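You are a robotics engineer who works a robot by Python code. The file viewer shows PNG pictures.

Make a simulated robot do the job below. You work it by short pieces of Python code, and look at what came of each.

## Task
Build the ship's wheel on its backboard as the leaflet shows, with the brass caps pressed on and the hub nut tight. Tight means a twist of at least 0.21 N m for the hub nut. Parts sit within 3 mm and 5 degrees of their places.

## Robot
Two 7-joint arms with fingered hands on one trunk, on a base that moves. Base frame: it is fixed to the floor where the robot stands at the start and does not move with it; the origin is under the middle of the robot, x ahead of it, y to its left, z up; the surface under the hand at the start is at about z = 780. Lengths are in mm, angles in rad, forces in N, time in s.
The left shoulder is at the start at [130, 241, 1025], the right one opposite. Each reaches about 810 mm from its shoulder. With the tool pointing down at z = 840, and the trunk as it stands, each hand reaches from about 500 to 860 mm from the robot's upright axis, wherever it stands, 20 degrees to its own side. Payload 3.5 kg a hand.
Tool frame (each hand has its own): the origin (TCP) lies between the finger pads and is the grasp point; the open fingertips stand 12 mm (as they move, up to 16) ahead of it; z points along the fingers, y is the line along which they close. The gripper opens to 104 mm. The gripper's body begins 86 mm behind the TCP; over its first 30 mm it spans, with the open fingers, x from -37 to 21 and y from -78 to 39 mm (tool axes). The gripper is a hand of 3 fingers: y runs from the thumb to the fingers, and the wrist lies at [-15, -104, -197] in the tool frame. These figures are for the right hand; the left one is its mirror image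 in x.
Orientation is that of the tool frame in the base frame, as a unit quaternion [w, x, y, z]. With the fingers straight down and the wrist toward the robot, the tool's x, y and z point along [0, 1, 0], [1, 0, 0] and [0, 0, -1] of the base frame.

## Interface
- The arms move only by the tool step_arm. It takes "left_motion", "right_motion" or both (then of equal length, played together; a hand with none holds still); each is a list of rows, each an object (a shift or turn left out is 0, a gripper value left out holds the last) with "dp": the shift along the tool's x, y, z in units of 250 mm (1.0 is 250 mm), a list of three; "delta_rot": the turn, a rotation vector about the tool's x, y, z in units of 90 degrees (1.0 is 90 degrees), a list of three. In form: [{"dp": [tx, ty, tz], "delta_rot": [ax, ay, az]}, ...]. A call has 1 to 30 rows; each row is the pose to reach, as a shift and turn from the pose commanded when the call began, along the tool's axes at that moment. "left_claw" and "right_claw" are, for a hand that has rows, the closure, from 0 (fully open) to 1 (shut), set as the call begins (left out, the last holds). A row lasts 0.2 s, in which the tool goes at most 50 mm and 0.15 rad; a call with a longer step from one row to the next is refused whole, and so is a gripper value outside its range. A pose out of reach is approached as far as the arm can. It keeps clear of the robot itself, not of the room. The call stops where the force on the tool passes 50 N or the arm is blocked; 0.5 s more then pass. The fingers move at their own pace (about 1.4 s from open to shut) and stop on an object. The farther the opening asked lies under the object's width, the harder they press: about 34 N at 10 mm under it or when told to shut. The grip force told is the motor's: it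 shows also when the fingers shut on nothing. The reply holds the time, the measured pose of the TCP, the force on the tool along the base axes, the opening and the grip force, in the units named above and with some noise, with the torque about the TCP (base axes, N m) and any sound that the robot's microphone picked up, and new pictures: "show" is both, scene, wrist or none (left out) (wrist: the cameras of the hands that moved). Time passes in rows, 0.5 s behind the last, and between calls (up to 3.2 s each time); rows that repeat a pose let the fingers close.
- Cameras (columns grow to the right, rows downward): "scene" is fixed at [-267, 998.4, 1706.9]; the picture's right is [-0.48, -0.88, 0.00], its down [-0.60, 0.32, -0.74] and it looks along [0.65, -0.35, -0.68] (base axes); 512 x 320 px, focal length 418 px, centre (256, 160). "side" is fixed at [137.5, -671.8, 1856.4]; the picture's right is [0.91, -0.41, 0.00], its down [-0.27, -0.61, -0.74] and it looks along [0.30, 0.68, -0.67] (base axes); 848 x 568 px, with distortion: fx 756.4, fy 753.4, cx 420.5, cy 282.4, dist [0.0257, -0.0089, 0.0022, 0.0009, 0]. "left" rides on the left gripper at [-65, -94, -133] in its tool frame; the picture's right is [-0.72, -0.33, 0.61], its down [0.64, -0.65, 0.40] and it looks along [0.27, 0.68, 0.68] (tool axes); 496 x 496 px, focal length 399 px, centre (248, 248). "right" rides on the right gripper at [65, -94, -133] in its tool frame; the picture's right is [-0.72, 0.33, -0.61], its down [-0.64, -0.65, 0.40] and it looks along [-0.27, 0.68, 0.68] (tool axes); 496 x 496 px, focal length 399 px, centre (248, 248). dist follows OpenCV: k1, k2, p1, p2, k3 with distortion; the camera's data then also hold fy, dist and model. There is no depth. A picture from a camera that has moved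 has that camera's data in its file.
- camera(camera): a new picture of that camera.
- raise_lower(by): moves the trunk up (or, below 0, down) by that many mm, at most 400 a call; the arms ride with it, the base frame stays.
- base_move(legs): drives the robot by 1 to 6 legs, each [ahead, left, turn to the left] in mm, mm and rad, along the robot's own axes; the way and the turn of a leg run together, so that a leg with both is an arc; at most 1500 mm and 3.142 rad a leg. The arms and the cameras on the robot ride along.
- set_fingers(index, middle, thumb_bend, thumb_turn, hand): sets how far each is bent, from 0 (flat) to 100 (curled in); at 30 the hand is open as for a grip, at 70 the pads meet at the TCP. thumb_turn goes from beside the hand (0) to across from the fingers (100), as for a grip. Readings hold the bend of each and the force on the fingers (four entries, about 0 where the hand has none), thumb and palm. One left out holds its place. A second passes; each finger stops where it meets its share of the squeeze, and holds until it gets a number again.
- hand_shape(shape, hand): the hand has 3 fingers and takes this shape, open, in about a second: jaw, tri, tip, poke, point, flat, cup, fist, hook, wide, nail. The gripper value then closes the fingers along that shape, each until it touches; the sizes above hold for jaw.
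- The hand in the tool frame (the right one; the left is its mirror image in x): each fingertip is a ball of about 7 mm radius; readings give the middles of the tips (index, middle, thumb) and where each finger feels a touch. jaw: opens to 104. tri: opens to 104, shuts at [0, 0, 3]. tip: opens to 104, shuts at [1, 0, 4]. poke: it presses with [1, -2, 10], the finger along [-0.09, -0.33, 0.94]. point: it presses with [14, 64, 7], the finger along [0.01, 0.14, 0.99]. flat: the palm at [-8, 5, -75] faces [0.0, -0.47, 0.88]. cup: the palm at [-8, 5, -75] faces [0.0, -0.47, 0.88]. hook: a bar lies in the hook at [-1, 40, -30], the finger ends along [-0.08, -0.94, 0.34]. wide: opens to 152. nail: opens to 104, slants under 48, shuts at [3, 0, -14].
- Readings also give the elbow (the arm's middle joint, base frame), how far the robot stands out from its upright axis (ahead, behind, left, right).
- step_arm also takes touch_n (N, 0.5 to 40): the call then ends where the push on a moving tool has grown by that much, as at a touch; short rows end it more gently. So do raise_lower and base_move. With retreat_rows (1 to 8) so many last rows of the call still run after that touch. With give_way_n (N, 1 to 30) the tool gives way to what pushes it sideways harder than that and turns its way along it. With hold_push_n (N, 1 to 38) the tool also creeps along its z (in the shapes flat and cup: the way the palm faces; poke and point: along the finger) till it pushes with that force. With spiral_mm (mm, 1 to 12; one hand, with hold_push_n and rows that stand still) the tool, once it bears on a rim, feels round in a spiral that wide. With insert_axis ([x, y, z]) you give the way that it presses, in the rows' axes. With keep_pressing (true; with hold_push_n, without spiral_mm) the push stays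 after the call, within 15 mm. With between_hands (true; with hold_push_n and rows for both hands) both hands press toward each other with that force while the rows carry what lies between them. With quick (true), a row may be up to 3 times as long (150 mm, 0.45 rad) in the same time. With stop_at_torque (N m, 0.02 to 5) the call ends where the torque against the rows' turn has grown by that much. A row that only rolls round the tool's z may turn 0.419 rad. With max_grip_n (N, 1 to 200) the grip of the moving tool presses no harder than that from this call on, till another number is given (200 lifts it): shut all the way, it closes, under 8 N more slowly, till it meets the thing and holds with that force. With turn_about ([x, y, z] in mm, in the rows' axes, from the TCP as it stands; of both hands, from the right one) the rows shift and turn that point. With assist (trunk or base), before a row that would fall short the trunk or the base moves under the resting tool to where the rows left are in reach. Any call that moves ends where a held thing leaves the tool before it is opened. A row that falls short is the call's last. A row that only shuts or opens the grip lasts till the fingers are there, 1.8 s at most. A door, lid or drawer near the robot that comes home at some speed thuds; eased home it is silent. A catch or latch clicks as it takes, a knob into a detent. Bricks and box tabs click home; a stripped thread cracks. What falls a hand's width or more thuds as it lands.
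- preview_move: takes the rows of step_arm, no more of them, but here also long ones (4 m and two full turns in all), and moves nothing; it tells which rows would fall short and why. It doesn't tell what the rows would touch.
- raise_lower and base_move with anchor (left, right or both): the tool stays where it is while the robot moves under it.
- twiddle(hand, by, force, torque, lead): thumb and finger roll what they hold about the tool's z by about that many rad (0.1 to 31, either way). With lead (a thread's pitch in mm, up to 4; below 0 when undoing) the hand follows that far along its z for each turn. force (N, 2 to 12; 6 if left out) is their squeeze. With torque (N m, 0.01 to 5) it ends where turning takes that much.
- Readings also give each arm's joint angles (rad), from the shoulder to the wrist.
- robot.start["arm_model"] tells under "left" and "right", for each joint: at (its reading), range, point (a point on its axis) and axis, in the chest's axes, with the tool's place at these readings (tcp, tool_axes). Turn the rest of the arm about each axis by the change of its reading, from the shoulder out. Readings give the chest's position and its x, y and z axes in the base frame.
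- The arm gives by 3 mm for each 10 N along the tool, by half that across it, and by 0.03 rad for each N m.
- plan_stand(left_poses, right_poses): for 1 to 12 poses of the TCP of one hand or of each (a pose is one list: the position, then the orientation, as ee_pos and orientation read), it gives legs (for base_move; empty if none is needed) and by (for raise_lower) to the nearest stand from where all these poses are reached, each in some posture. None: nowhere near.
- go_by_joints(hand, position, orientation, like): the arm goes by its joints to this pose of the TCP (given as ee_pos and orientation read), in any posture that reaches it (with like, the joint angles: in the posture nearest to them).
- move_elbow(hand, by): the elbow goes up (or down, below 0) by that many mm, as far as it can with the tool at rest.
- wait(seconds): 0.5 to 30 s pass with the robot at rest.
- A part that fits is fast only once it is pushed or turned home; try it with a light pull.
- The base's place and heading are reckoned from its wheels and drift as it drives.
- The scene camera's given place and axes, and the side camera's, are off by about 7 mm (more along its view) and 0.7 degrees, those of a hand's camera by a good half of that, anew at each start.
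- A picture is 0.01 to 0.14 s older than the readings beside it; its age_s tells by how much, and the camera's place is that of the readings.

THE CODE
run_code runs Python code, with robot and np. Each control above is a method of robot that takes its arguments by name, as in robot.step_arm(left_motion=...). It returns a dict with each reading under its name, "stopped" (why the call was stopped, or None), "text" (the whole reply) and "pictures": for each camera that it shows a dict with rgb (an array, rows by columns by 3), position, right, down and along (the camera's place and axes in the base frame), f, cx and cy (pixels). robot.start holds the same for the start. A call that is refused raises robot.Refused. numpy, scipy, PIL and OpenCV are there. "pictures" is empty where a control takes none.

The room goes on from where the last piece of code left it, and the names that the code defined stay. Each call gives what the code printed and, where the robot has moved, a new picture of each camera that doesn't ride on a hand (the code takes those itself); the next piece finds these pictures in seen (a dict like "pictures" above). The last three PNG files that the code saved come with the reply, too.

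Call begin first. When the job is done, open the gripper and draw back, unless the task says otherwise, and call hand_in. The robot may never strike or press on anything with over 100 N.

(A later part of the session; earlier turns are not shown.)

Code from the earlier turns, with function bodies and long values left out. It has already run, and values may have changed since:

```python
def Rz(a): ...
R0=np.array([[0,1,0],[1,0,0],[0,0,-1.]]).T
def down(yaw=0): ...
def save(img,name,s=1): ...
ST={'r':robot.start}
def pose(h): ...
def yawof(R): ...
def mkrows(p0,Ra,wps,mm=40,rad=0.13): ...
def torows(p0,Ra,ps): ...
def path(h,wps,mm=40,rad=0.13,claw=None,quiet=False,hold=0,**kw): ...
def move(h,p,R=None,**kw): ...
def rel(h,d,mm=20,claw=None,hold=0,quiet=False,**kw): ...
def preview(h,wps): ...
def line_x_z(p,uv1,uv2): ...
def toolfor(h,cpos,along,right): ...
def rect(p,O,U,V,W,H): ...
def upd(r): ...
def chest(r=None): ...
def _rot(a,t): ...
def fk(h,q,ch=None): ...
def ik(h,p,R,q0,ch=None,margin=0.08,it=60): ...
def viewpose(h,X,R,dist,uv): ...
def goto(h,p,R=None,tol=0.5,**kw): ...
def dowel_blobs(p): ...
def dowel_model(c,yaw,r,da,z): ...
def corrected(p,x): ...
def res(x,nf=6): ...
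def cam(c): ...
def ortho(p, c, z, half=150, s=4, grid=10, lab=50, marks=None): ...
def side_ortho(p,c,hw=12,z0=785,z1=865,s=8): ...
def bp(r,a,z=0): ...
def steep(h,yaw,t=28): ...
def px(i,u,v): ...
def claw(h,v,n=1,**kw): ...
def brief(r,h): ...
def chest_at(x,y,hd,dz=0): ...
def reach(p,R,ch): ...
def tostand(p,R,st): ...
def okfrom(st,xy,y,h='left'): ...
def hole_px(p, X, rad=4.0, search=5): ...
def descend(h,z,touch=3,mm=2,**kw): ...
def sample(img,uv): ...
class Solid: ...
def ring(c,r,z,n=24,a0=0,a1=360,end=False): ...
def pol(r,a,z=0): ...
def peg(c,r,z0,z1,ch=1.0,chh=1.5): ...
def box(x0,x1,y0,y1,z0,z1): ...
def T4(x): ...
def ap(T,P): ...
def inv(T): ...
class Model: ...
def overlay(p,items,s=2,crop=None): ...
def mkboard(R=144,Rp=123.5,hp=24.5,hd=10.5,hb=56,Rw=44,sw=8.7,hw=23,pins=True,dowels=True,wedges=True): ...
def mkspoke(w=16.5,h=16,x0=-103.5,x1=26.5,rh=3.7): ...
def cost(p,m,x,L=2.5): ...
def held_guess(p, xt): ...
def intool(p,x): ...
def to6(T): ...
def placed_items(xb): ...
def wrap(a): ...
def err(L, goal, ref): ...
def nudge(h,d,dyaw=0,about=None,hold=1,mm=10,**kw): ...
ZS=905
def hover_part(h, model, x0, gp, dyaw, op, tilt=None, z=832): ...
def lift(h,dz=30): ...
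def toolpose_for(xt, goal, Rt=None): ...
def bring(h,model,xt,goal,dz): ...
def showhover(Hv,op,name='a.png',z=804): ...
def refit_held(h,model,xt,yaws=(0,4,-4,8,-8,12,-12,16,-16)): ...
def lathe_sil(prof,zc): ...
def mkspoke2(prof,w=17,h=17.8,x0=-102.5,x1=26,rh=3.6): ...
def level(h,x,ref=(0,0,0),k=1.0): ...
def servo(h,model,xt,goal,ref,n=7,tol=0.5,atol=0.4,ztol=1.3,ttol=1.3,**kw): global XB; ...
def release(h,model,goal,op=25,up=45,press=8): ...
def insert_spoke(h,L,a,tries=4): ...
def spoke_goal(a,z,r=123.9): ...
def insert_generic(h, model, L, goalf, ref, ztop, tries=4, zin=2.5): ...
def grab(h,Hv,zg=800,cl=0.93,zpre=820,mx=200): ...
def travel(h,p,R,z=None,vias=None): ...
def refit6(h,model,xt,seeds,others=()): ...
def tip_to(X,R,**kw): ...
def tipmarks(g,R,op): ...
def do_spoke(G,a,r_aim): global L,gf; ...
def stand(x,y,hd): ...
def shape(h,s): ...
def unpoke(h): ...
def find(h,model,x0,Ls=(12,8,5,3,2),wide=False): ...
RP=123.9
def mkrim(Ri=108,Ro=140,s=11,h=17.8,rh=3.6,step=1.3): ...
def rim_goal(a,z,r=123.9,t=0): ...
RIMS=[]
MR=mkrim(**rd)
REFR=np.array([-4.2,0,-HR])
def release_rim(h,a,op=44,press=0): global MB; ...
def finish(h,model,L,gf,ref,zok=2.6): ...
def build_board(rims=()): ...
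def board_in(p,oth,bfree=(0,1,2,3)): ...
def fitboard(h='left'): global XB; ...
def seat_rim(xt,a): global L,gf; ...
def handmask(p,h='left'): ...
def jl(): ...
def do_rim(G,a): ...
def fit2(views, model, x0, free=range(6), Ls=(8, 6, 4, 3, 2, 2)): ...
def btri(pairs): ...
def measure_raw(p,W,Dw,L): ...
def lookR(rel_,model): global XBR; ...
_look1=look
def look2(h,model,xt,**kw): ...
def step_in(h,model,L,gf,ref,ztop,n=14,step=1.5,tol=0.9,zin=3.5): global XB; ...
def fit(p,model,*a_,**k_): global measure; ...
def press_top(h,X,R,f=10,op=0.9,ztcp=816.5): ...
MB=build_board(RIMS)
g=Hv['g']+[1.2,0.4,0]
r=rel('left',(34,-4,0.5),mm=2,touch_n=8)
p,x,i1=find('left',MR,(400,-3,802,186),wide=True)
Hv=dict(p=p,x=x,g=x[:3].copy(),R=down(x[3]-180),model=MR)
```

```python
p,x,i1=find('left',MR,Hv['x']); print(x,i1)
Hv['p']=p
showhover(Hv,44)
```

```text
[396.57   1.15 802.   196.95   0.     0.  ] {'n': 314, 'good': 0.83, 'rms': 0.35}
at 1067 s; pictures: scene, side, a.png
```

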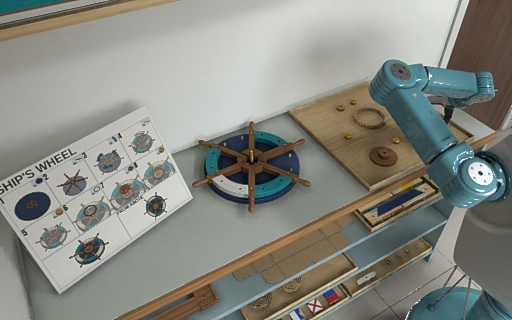

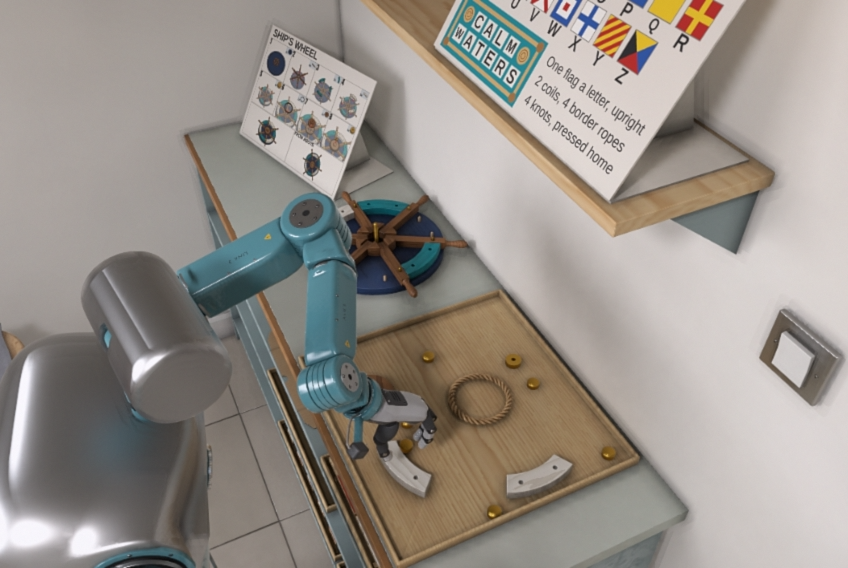

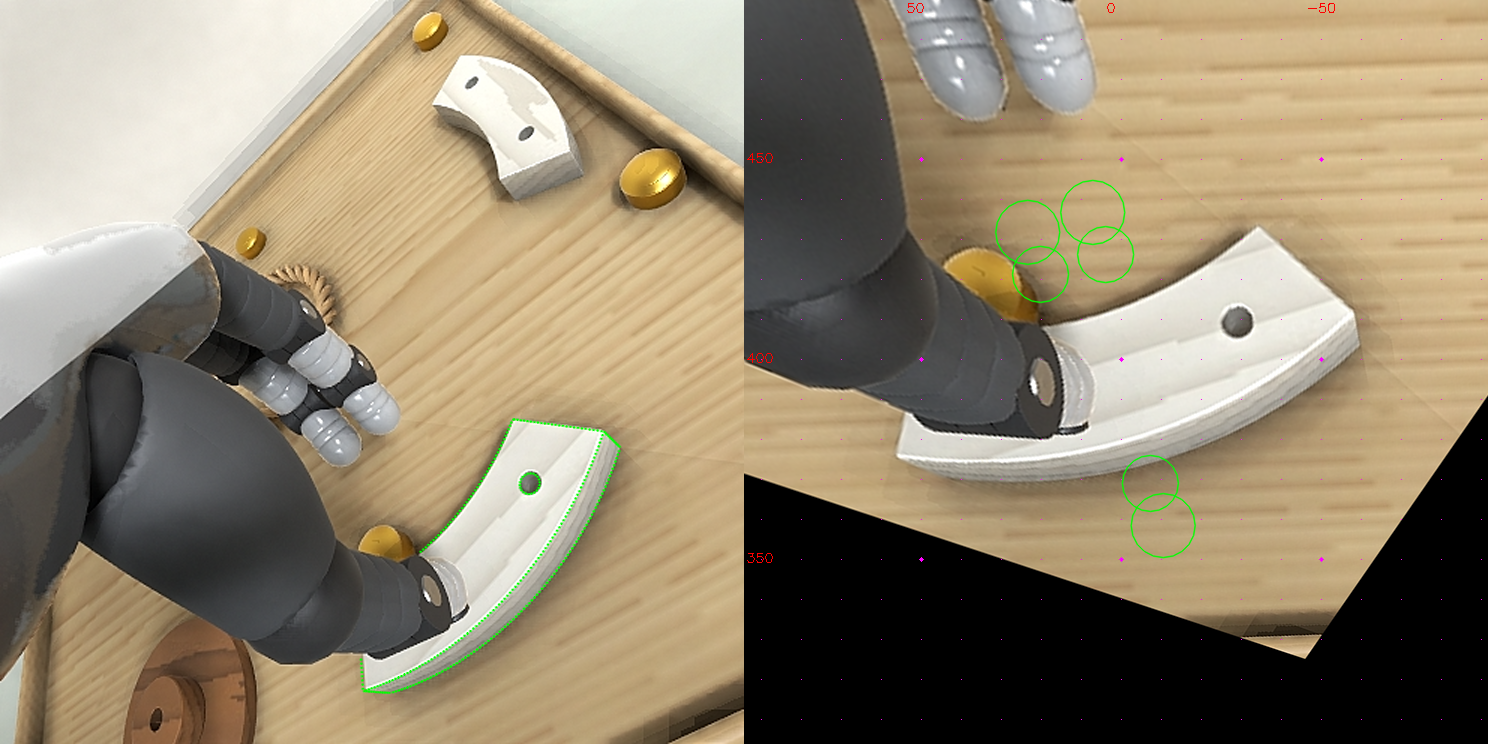

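```python
Hv['x']=x
Hv['g']=ap(T4(x),[-0.1,5,0]); Hv['R']=Rz(x[3]-180+2.3)@R0
print(Hv['g'],yawof(Hv['R']))
goto('left',(Hv['g'][0],Hv['g'][1],835),Hv['R'],mm=10)
G=grab('left',Hv,cl=0.79,zg=799.5)
print(G['x'], to6(G['xt']))
save(overlay(G['p'],[(MR,G['x'])],2),'a.png')
```

```text
[398.13  -3.61 802.  ] 19.252605804372696
[l] t=1074 p=[398.4  -5.2 798.4] yaw=19.1 z=[0.008, 0.001] F=[-1.3, -0.6, -0.3] T=[-0.05, 0.0, 0.03] op=42.6 g=0.1 elb_z=1083  
[l] t=1075 p=[398.5  -5.2 798.3] yaw=19.1 z=[0.008, 0.001] F=[-0.4, 0.2, -1.0] T=[0.02, 0.03, 0.01] op=26.1 g=16.9 elb_z=1083  
[12.2, 7.2, 0.1, 0.0, 19.2, 0.0]
held [   6.99   -0.21   -1.33  -89.15    0.98 -179.94] {'n': 167, 'good': 0.92, 'rms': 0.35}
[ 396.03    1.34  799.61 -161.92   -0.58    0.15] [   6.99   -0.21   -1.33  -89.15    0.98 -179.94]
at 1076 s; pictures: scene, side, a.png
```

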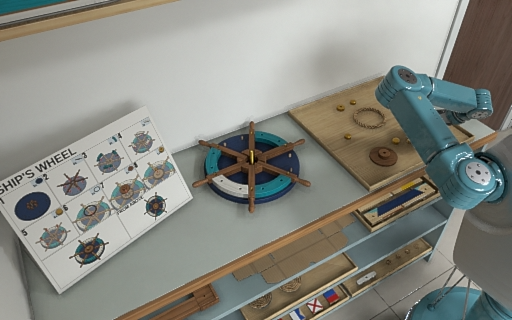

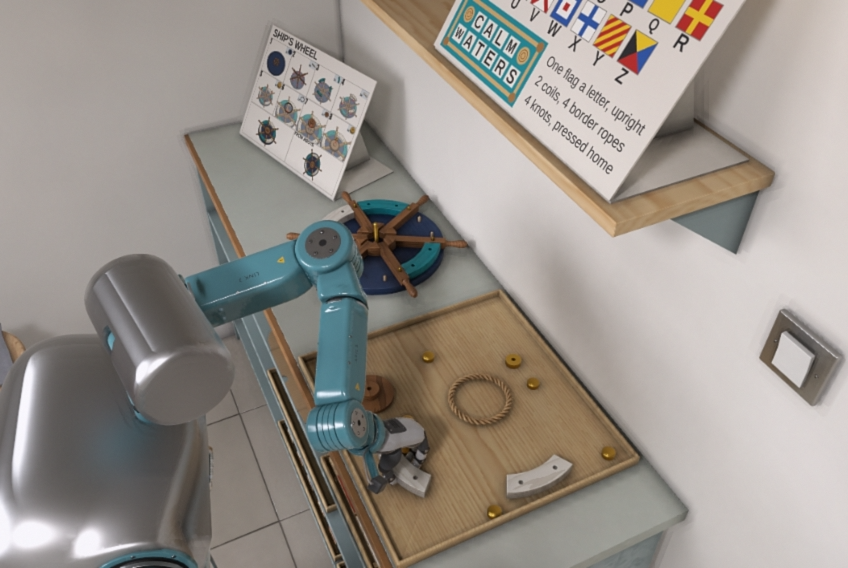

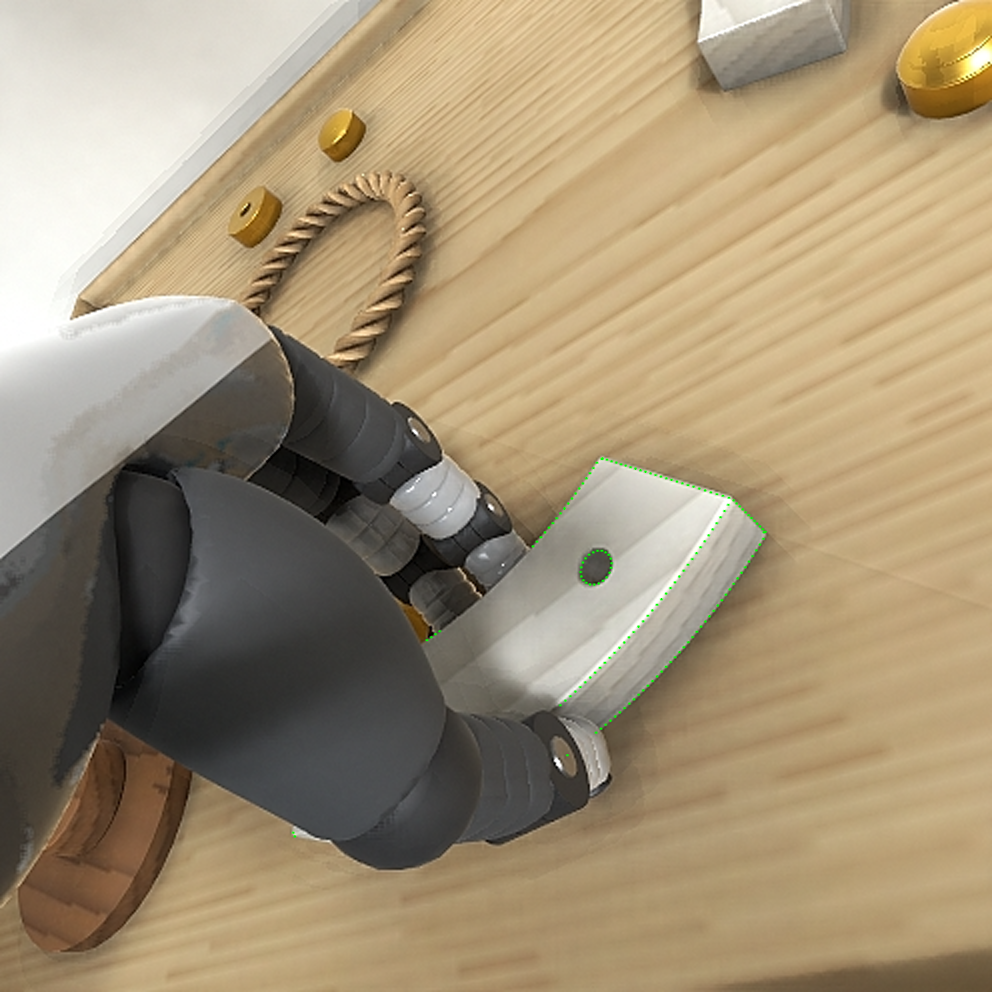

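```python
lift('left'); r=goto('left',(400,0,900),None,mm=20); brief(ST['r'],'left')
t,R=toolpose_for(G['xt'],rim_goal(-120,36)); print(t,yawof(R))
print(preview('left',[((450,200,900),down(30)),((t[0],t[1],900),R),(t,R),(t-[0,0,36],R)])['text'][:600])
print(ZS)
```

```text
[l] t=1080 p=[400.8  -0.5 899.6] yaw=19.1 z=[0.008, 0.001] F=[-0.2, 0.3, 0.5] T=[0.01, 0.01, -0.01] op=27.4 g=18.7 elb_z=1150  
[519.3  449.04 847.37] 62.61783760457535
every row is in reach
left fingertips at the last pose, as now bent (base frame): [[533.0, 466.0, 808.0], [518.0, 474.0, 808.0], [506.0, 429.0, 808.0]]
905
at 1080 s; pictures: scene, side
```

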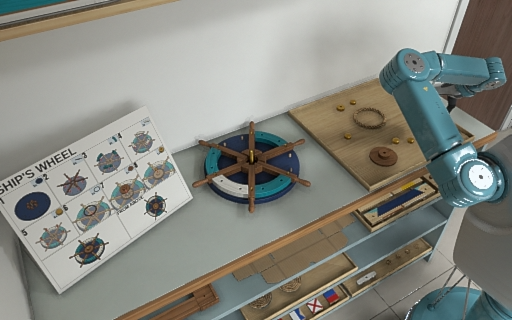

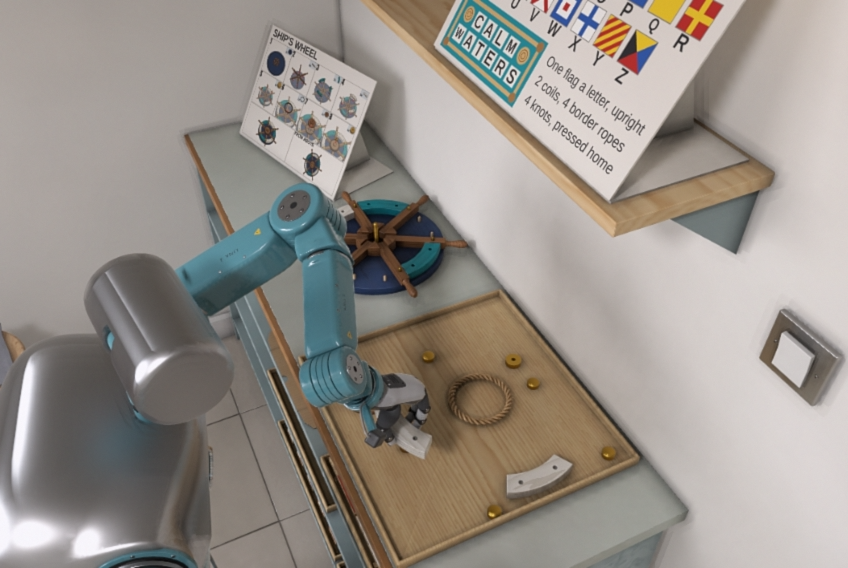

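```python
look=_look1
r=path('left',[((450,200,905),down(30)),((t[0],t[1],905),R)],quiet=True); goto('left',t,R,mm=20); brief(ST['r'],'left'); jl()
p_,x_,xt=refit_held('left',MR,G['xt'])
L=look('left',MR,xt); print(L['rel'],L['i1'],L['i2'],L['xb'], rim_goal(-120,36))
save(overlay(L['p'],[(MR,L['x']),(MB,L['xb'])],2),'a.png')
```

```text
[l] t=1086 p=[519.5 448.  847.5] yaw=62.7 z=[0.006, 0.007] F=[0.2, 0.6, -0.2] T=[0.01, 0.03, -0.01] op=27.7 g=19.6 elb_z=1052  
joint margins [0.56 1.29 0.5  0.62 1.79 0.32 1.19] elbow [230.0, 526.2, 1052.2]
held [   5.78   -1.29    0.05  -88.17   -0.16 -179.18] {'n': 159, 'good': 0.87, 'rms': 0.29}
[ -62.15 -110.63   52.18 -121.28    0.62    1.06] {'n': 157, 'good': 0.82, 'rms': 0.25} {'n': 1841, 'good': 0.81, 'rms': 0.46} [571.95 562.17 795.15   2.04   0.     0.  ] [ -61.95 -107.3    52.2  -120.      0.      0.  ]
at 1087 s; pictures: scene, side, a.png
```

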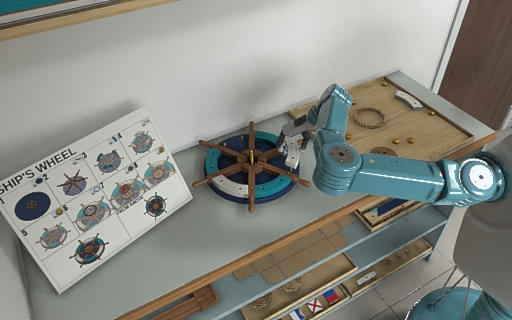

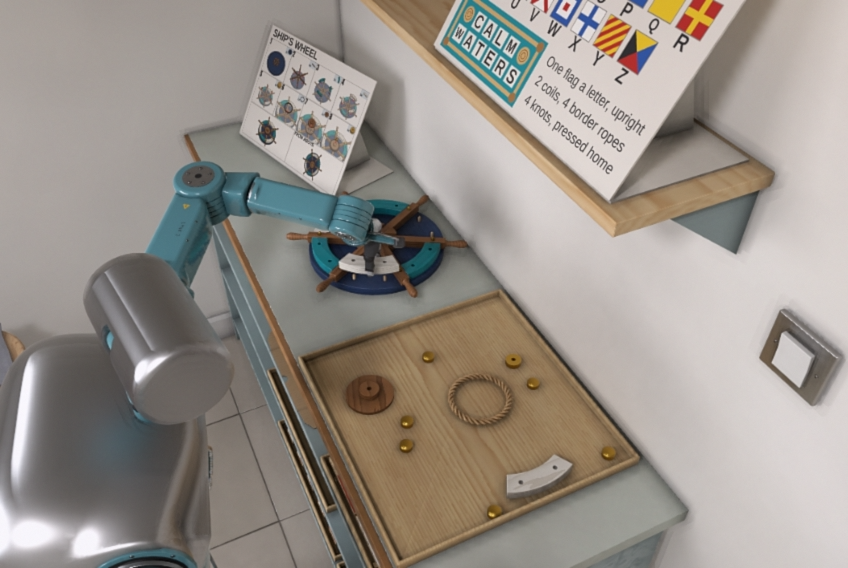

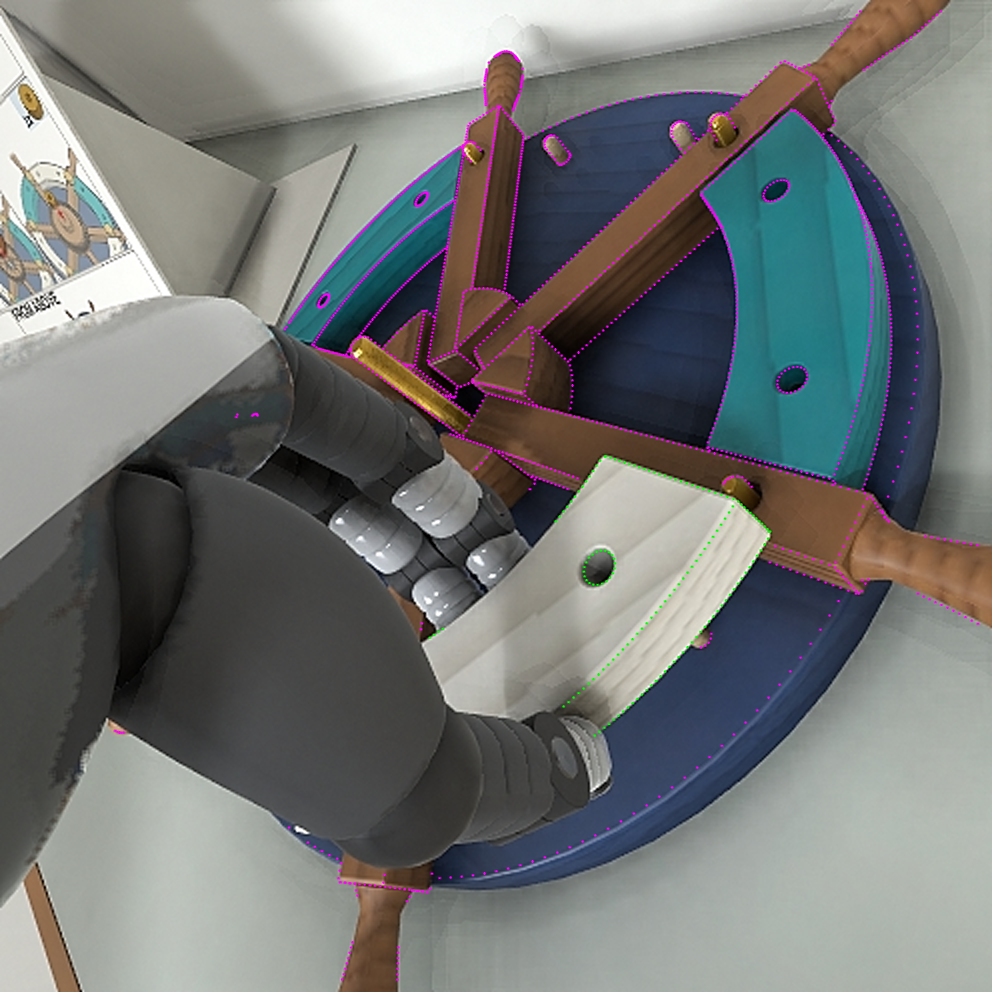

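```python
XB=L['xb'].copy(); a=-120
gf=lambda z: rim_goal(a,z,r=124.9)
L=servo('left',MR,L['xt'],gf(21.5),REFR,tol=0.8,atol=0.7,n=6,ttol=2.0)
if L['i1']['good']>0.5 and L['i2']['good']>0.5:
    L=step_in('left',MR,L,gf,REFR,18,n=6,step=2.5,zin=2.0,tol=1.1)
    if L['ok']: L=step_in('left',MR,L,gf,REFR,11,n=10)
print(L['ok'],L['rel'])
save(overlay(L['p'],[(MR,L['x']),(MB,L['xb'])],2),'a.png')
```

```text
err [ -0.84   2.44 -14.45] 1.29 tilt [0.6 1.1] 0.84 0.81 1851 board [571.95 562.15 795.25   2.04]
 err [0.83 0.83 0.22] 0.47 tilt [1.06 1.22] 0.89 0.8 1872 board [571.42 562.49 796.36   2.11]
 err [-0.22 -0.12 -0.3 ] -0.02 tilt [1.05 1.3 ] 0.88 0.78 1886 board [571.29 562.56 796.55   2.02]
 st [ -0.12   1.02 -19.45] -0.01 [1.  1.2] 0.87 [ 0.02  0.58 -0.23] 830.5
 st [ -0.57   0.04 -16.17] -0.05 [1.   1.23] 0.88 [ 0.11  0.08 -0.77] 827.8
 st [ -0.54   0.19 -14.35] -0.12 [0.94 1.02] 0.87 [ 0.31 -0.08 -0.23] 825.3
in
 st [ -0.47  -0.32 -11.45] -1.23 [0.33 0.92] 0.86 [ 0.42  0.03 -0.57] 822.0
 st [ -0.29  -0.68 -11.08] -0.03 [0.21 1.04] 0.84 [-0.05 -0.5  -0.52] 821.8
 st [ -0.1   -0.56 -10.49] 0.18 [0.06 0.77] 0.85 [ 0.05 -0.02 -0.14] 821.5
 st [ -0.14  -0.66 -10.23] 0.25 [0.24 0.79] 0.87 [0.96 2.64 1.83] 821.2
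 st [-0.41 -0.68 -8.55] -0.0 [0.24 2.79] 0.84 [0.79 1.82 1.33] 820.1
 st [-0.38 -1.46 -6.6 ] 1.03 [-0.02  1.1 ] 0.86 [0.62 0.43 0.24] 818.2
in
True [ -62.35 -106.52   22.8  -121.03   -0.02    1.1 ]
at 1100 s; pictures: scene, side, a.png
```

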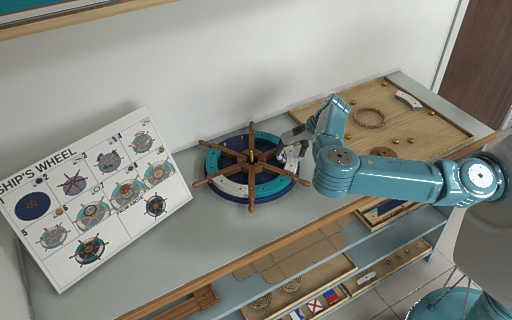

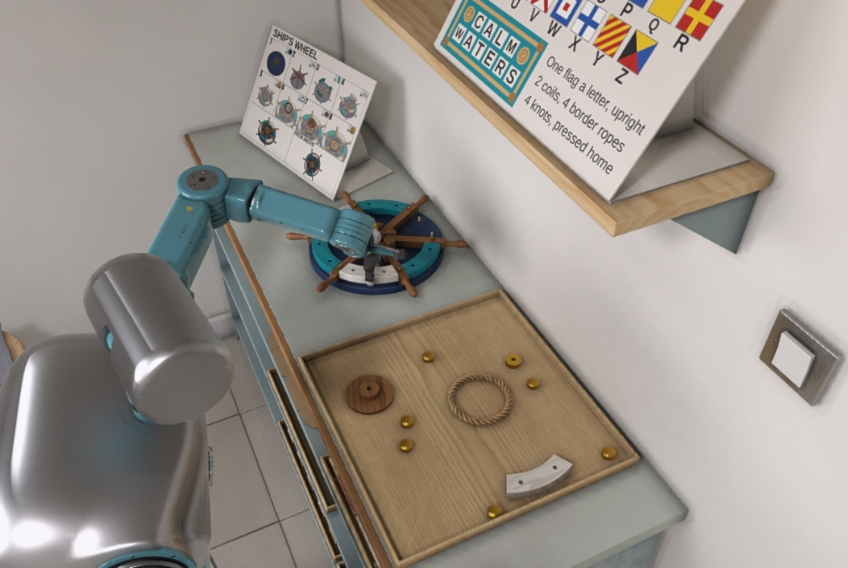

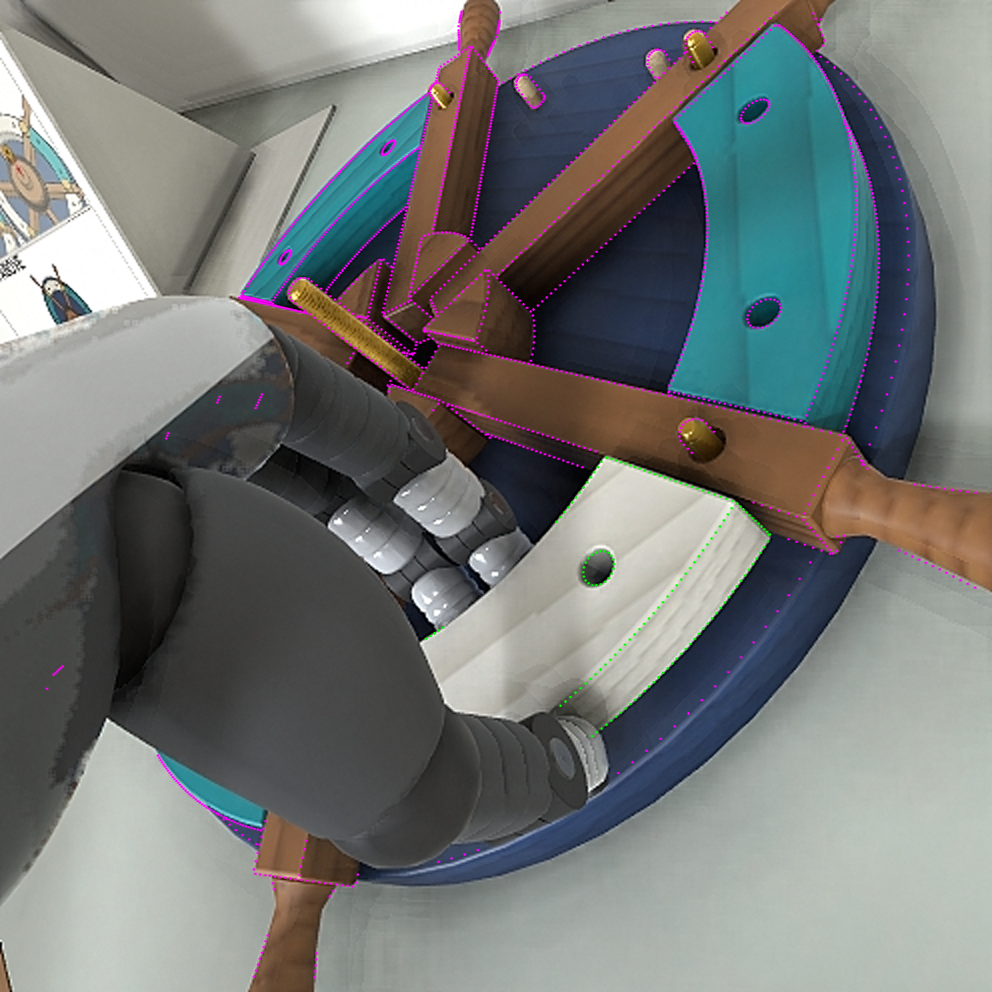

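```python
gf=lambda z: rim_goal(a,z)
L=finish('left',MR,L,gf,REFR,zok=2.0)
if L['ok']: save(release_rim('left',a,press=8),'a.png')
else: save(overlay(L['p'],[(MR,L['x']),(MB,L['xb'])],2),'a.png')
print(RIMS)
```

```text
fin [ 0.32 -0.55  0.66] 0.23 [0.27 0.5 ] 0.88 F [-0.24  0.37  4.58] tcp z 810.5 
board [572.01 563.05 797.04   1.97] {'n': 1955, 'good': 0.81, 'rms': 0.43}
placed [ -62.42 -106.73   15.33 -119.91] goal [ -61.95 -107.3    16.2  -120.  ] {'n': 213, 'good': 0.84, 'rms': 0.24}
[60, -60, 180, 120, -120]
at 1108 s; pictures: scene, side, a.png
```

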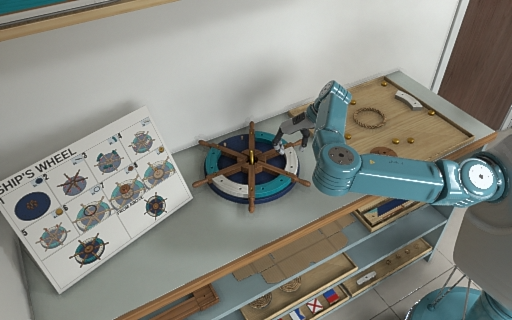

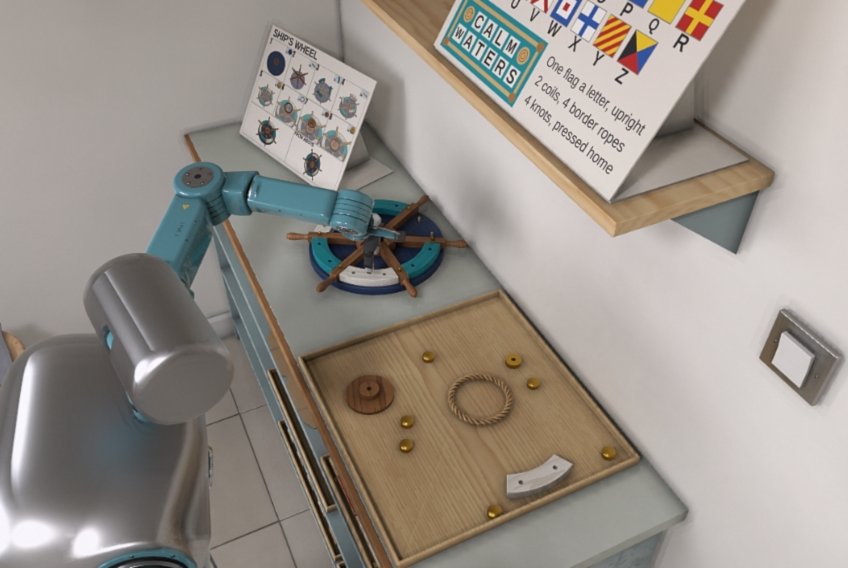

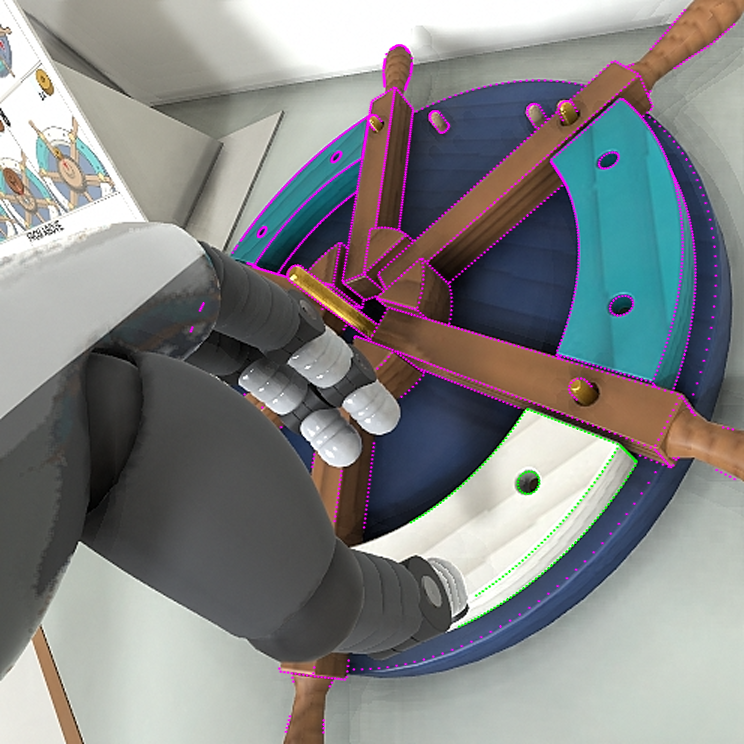

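```python
goto('left',(519,448,925),None,mm=20)
stand(-7,152,-25)
Hv=hover_part('left',MR,[587,-104,802,-88],(0,0),0,44,z=860); jl()
showhover(Hv,44)
```

```text
stand None [-5.4, 158.3, -0.431] [687.2, 382.8, 925.7] [183.3, -426.1, 1052.0]
part [ 592.41 -107.72  802.    -87.93] {'n': 300, 'good': 0.86, 'rms': 0.53} grip [ 592.41 -107.72]
[l] t=1122 p=[ 586.5 -104.5  861.7] yaw=-88.2 z=[0.002, -0.002] F=[-0.1, -1.3, -0.3] T=[-0.02, -0.01, 0.0] op=43.7 g=0.1 elb_z=1045  
joint margins [0.96 0.74 0.97 1.24 1.07 1.03 2.79] elbow [515.1, 264.6, 1044.8]
at 1122 s; pictures: scene, side, a.png
```

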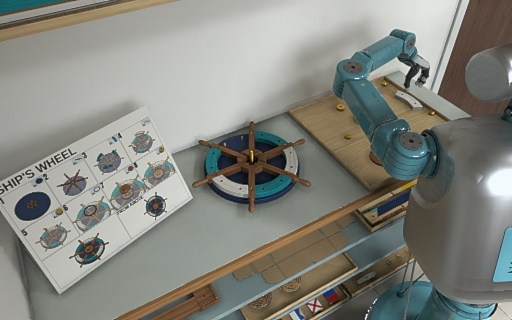

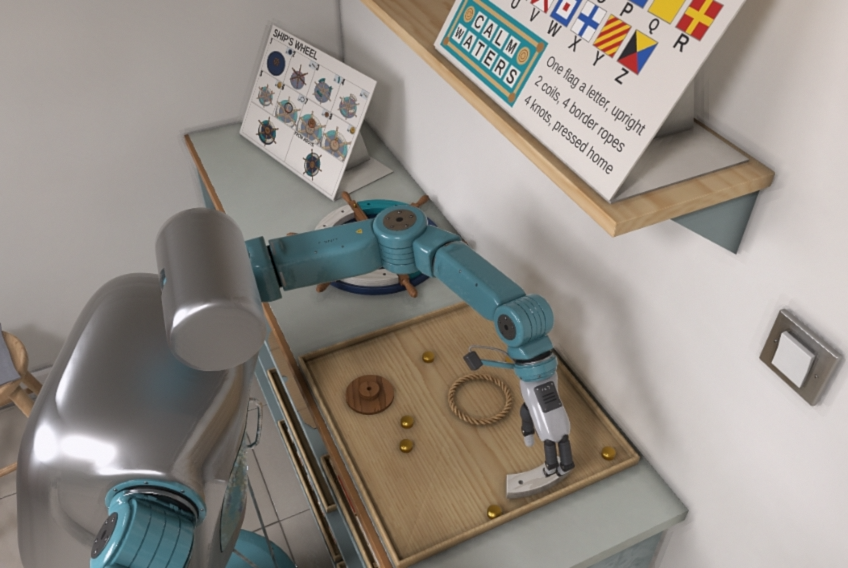

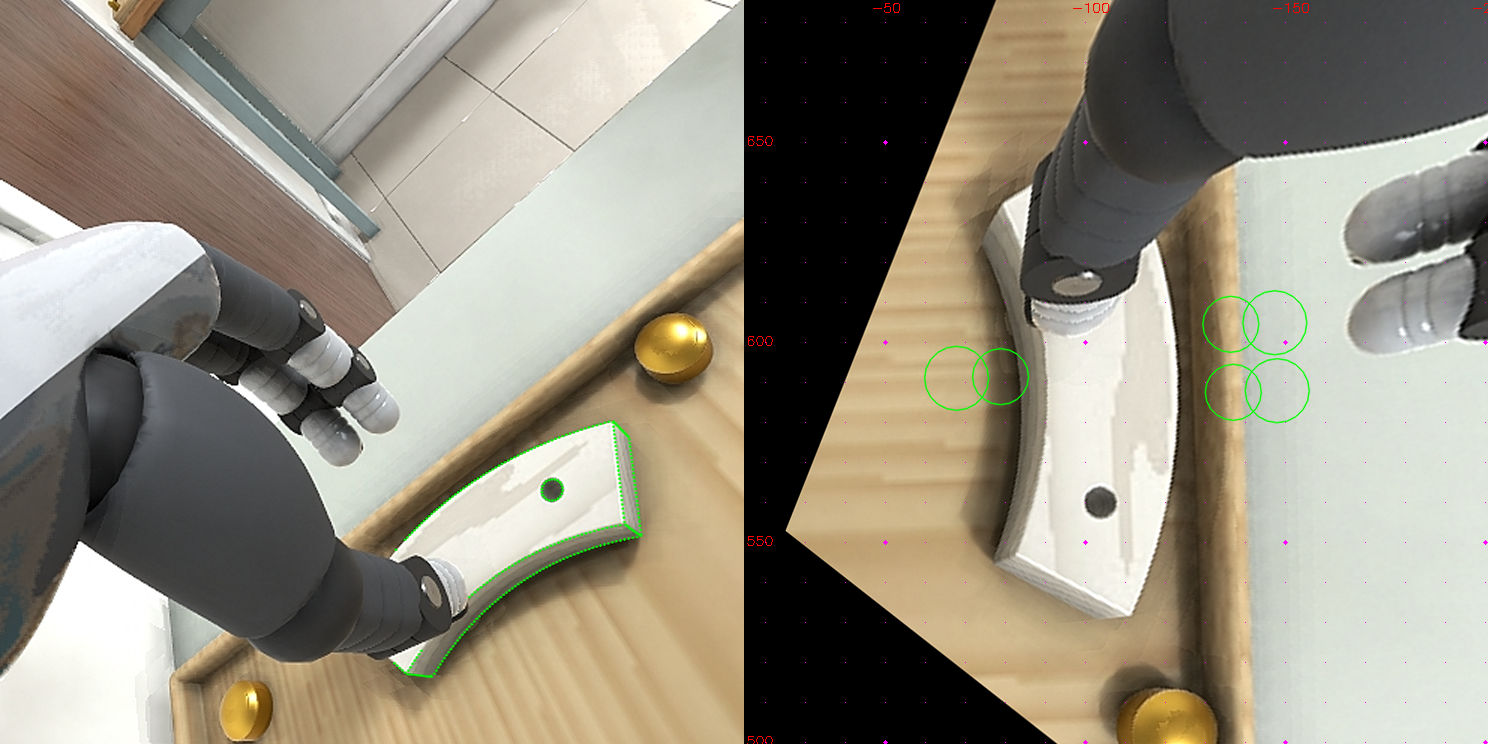

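```python
g=Hv['g']; R=Hv['R']
goto('left',(g[0]-2,g[1]+4.3,822),R,mm=10)
r=descend('left',805.0,touch=2.5); 
p=cam('left'); save(p['rgb'],'a.png',1.5); print(r['left_finger forces'])
```

```text
[l] t=1127 p=[ 589.  -102.3  806. ] yaw=-87.9 z=[0.006, -0.004] F=[0.6, 0.4, 0.9] T=[-0.02, 0.0, -0.02] op=43.6 g=0.1 elb_z=1019  
[0.1, 1.2, 0.0, 0.1, 0.0, 0.0]
at 1127 s; pictures: scene, side, a.png
```

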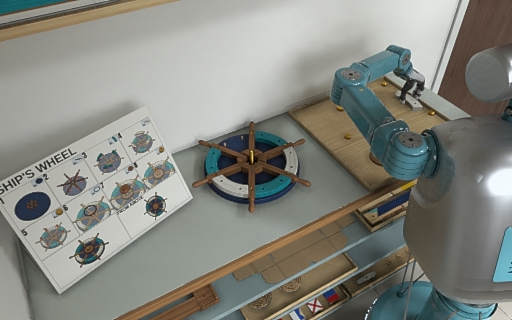

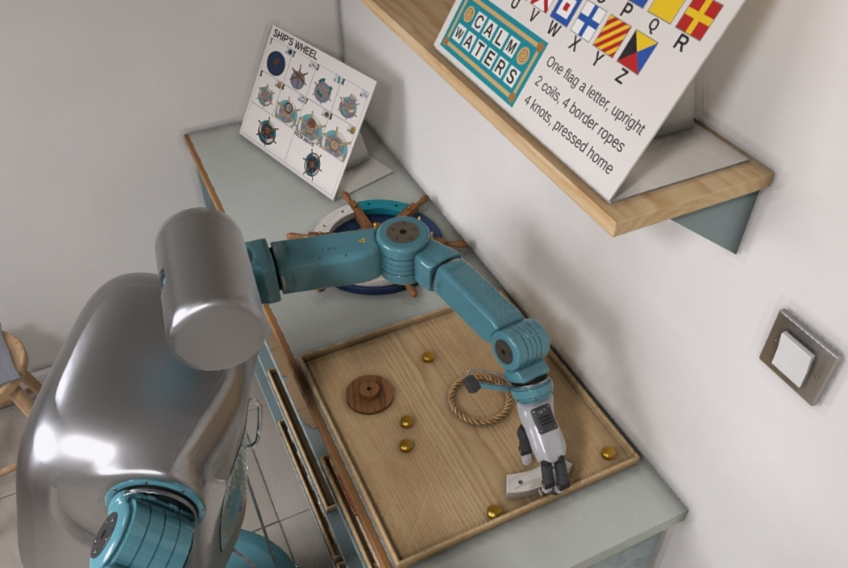

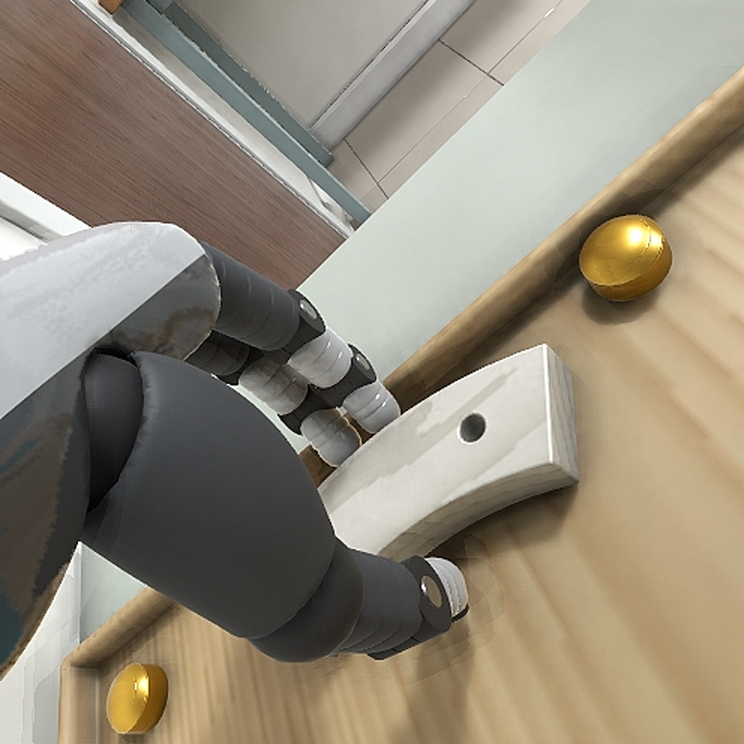

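```python
r=rel('left',(0,6,-1.5),mm=2,touch_n=4)
r=rel('left',(0,19,-1.5),mm=2,touch_n=4)
r=rel('left',(0,-3,0),mm=2,quiet=True); r=rel('left',(0,0,55),mm=8)
p,x,i1=find('left',MR,[Hv['x'][0],Hv['x'][1]+24,802,Hv['x'][3]],wide=True); print(x,i1)
Hv.update(p=p,x=x,g=ap(T4(x),[0,0,0]),R=Rz(x[3])@R0); showhover(Hv,44)
```

```text
[l] t=1129 p=[590.2 -97.3 804.7] yaw=-87.9 z=[0.004, -0.004] F=[-0.1, 0.1, 0.1] T=[-0.03, 0.01, 0.04] op=44.3 g=0.2 elb_z=1015  
[l] t=1131 p=[588.4 -77.2 801.7] yaw=-87.9 z=[0.004, -0.004] F=[-0.3, -0.7, 0.0] T=[0.01, -0.04, 0.0] op=44.1 g=0.0 elb_z=1015  
[l] t=1134 p=[588.5 -81.2 857.4] yaw=-87.9 z=[0.004, -0.004] F=[0.5, 0.3, -0.5] T=[0.02, 0.01, -0.01] op=44.1 g=0.0 elb_z=1046  
[589.52 -83.64 802.   -87.69   0.     0.  ] {'n': 312, 'good': 0.79, 'rms': 0.59}
at 1134 s; pictures: scene, side, a.png
```

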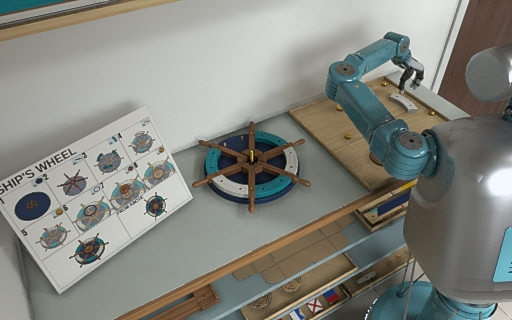

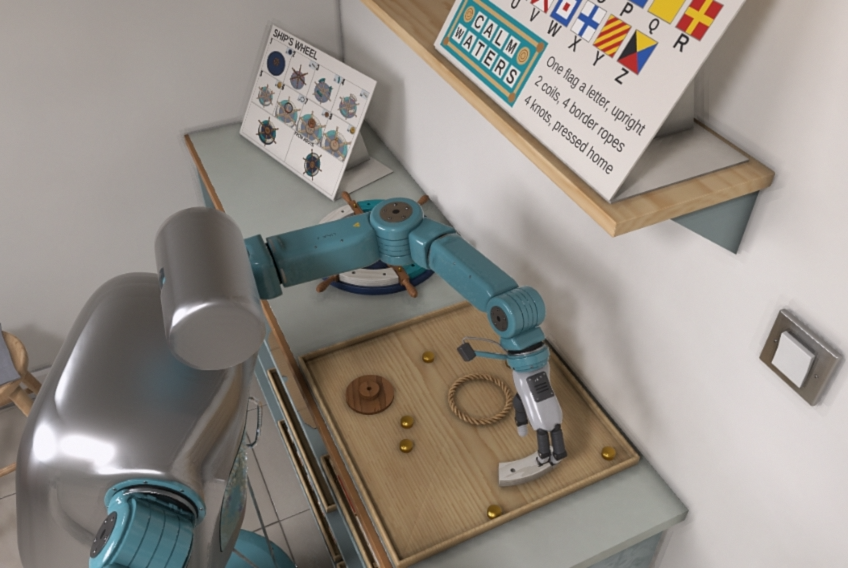

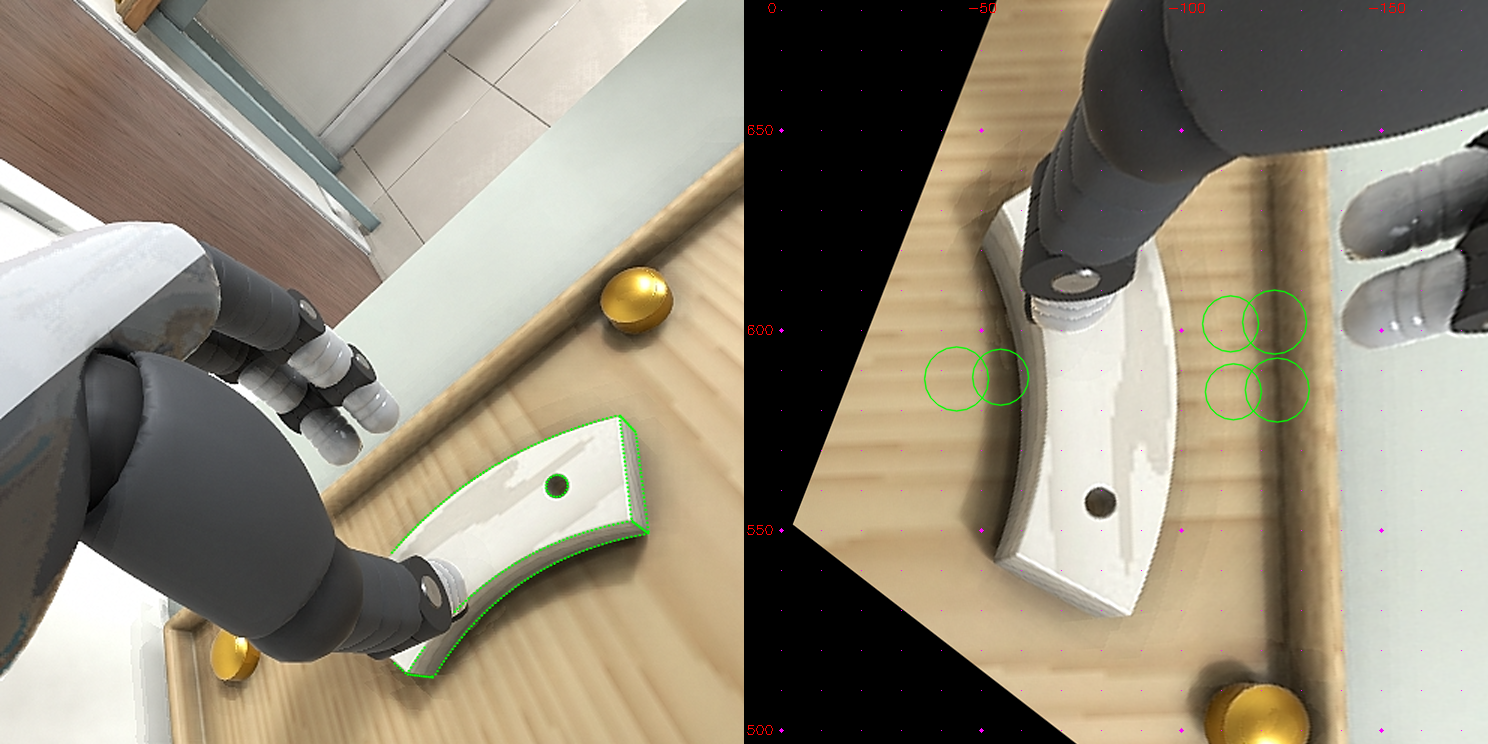

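```python
goto('left',(Hv['g'][0],Hv['g'][1]+1,835),Hv['R'],mm=10); Hv['g'][1]+=1
G=grab('left',Hv,cl=0.79,zg=799.5)
print(G['x'], to6(G['xt']))
lift('left'); t,R=toolpose_for(G['xt'],rim_goal(0,36)); print(t,yawof(R))
travel('left',t-[12,0,0],R); brief(ST['r'],'left'); jl()
p_,x_,xt=refit_held('left',MR,G['xt'])
L=look('left',MR,xt); print(L['rel'],L['i1'],L['i2'],L['xb'], rim_goal(0,36))
save(overlay(L['p'],[(MR,L['x']),(MB,L['xb'])],2),'a.png')
```

```text
[l] t=1140 p=[589.6 -84.9 800.5] yaw=-87.8 z=[0.002, 0.006] F=[-0.2, 0.2, 0.7] T=[-0.04, -0.01, 0.02] op=44.1 g=0.0 elb_z=1017  
[l] t=1142 p=[589.5 -84.8 800.4] yaw=-87.8 z=[0.002, 0.006] F=[-0.3, 0.5, 0.0] T=[-0.01, 0.01, -0.02] op=26.0 g=18.6 elb_z=1017  
[13.5, 6.7, 0.0, 0.0, 20.2, 0.0]
held [   0.59    0.48   -0.46   89.26   -1.74 -179.94] {'n': 231, 'good': 0.82, 'rms': 0.37}
[590.1  -85.26 800.96 -87.3    2.19   0.08] [   0.59    0.48   -0.46   89.26   -1.74 -179.94]
[695.37 566.72 848.78] 1.2329241983004309
[l] t=1152 p=[681.5 565.9 848.4] yaw=1.3 z=[-0.004, 0.01] F=[-0.7, -0.8, -0.2] T=[0.0, -0.03, 0.02] op=28.5 g=22.1 elb_z=993  
joint margins [0.79 0.75 0.93 0.89 1.52 0.86 2.73] elbow [301.7, 612.4, 992.9]
held [  3.1    2.    -1.84  88.08  -0.22 179.62] {'n': 207, 'good': 0.84, 'rms': 0.3}
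[110.4    2.3   53.14   0.85   0.62  -0.05] {'n': 206, 'good': 0.85, 'rms': 0.33} {'n': 495, 'good': 0.88, 'rms': 0.49} [573.19 563.11 797.09   1.99   0.     0.  ] [123.9   0.   52.2   0.    0.    0. ]
at 1153 s; pictures: scene, side, a.png
```

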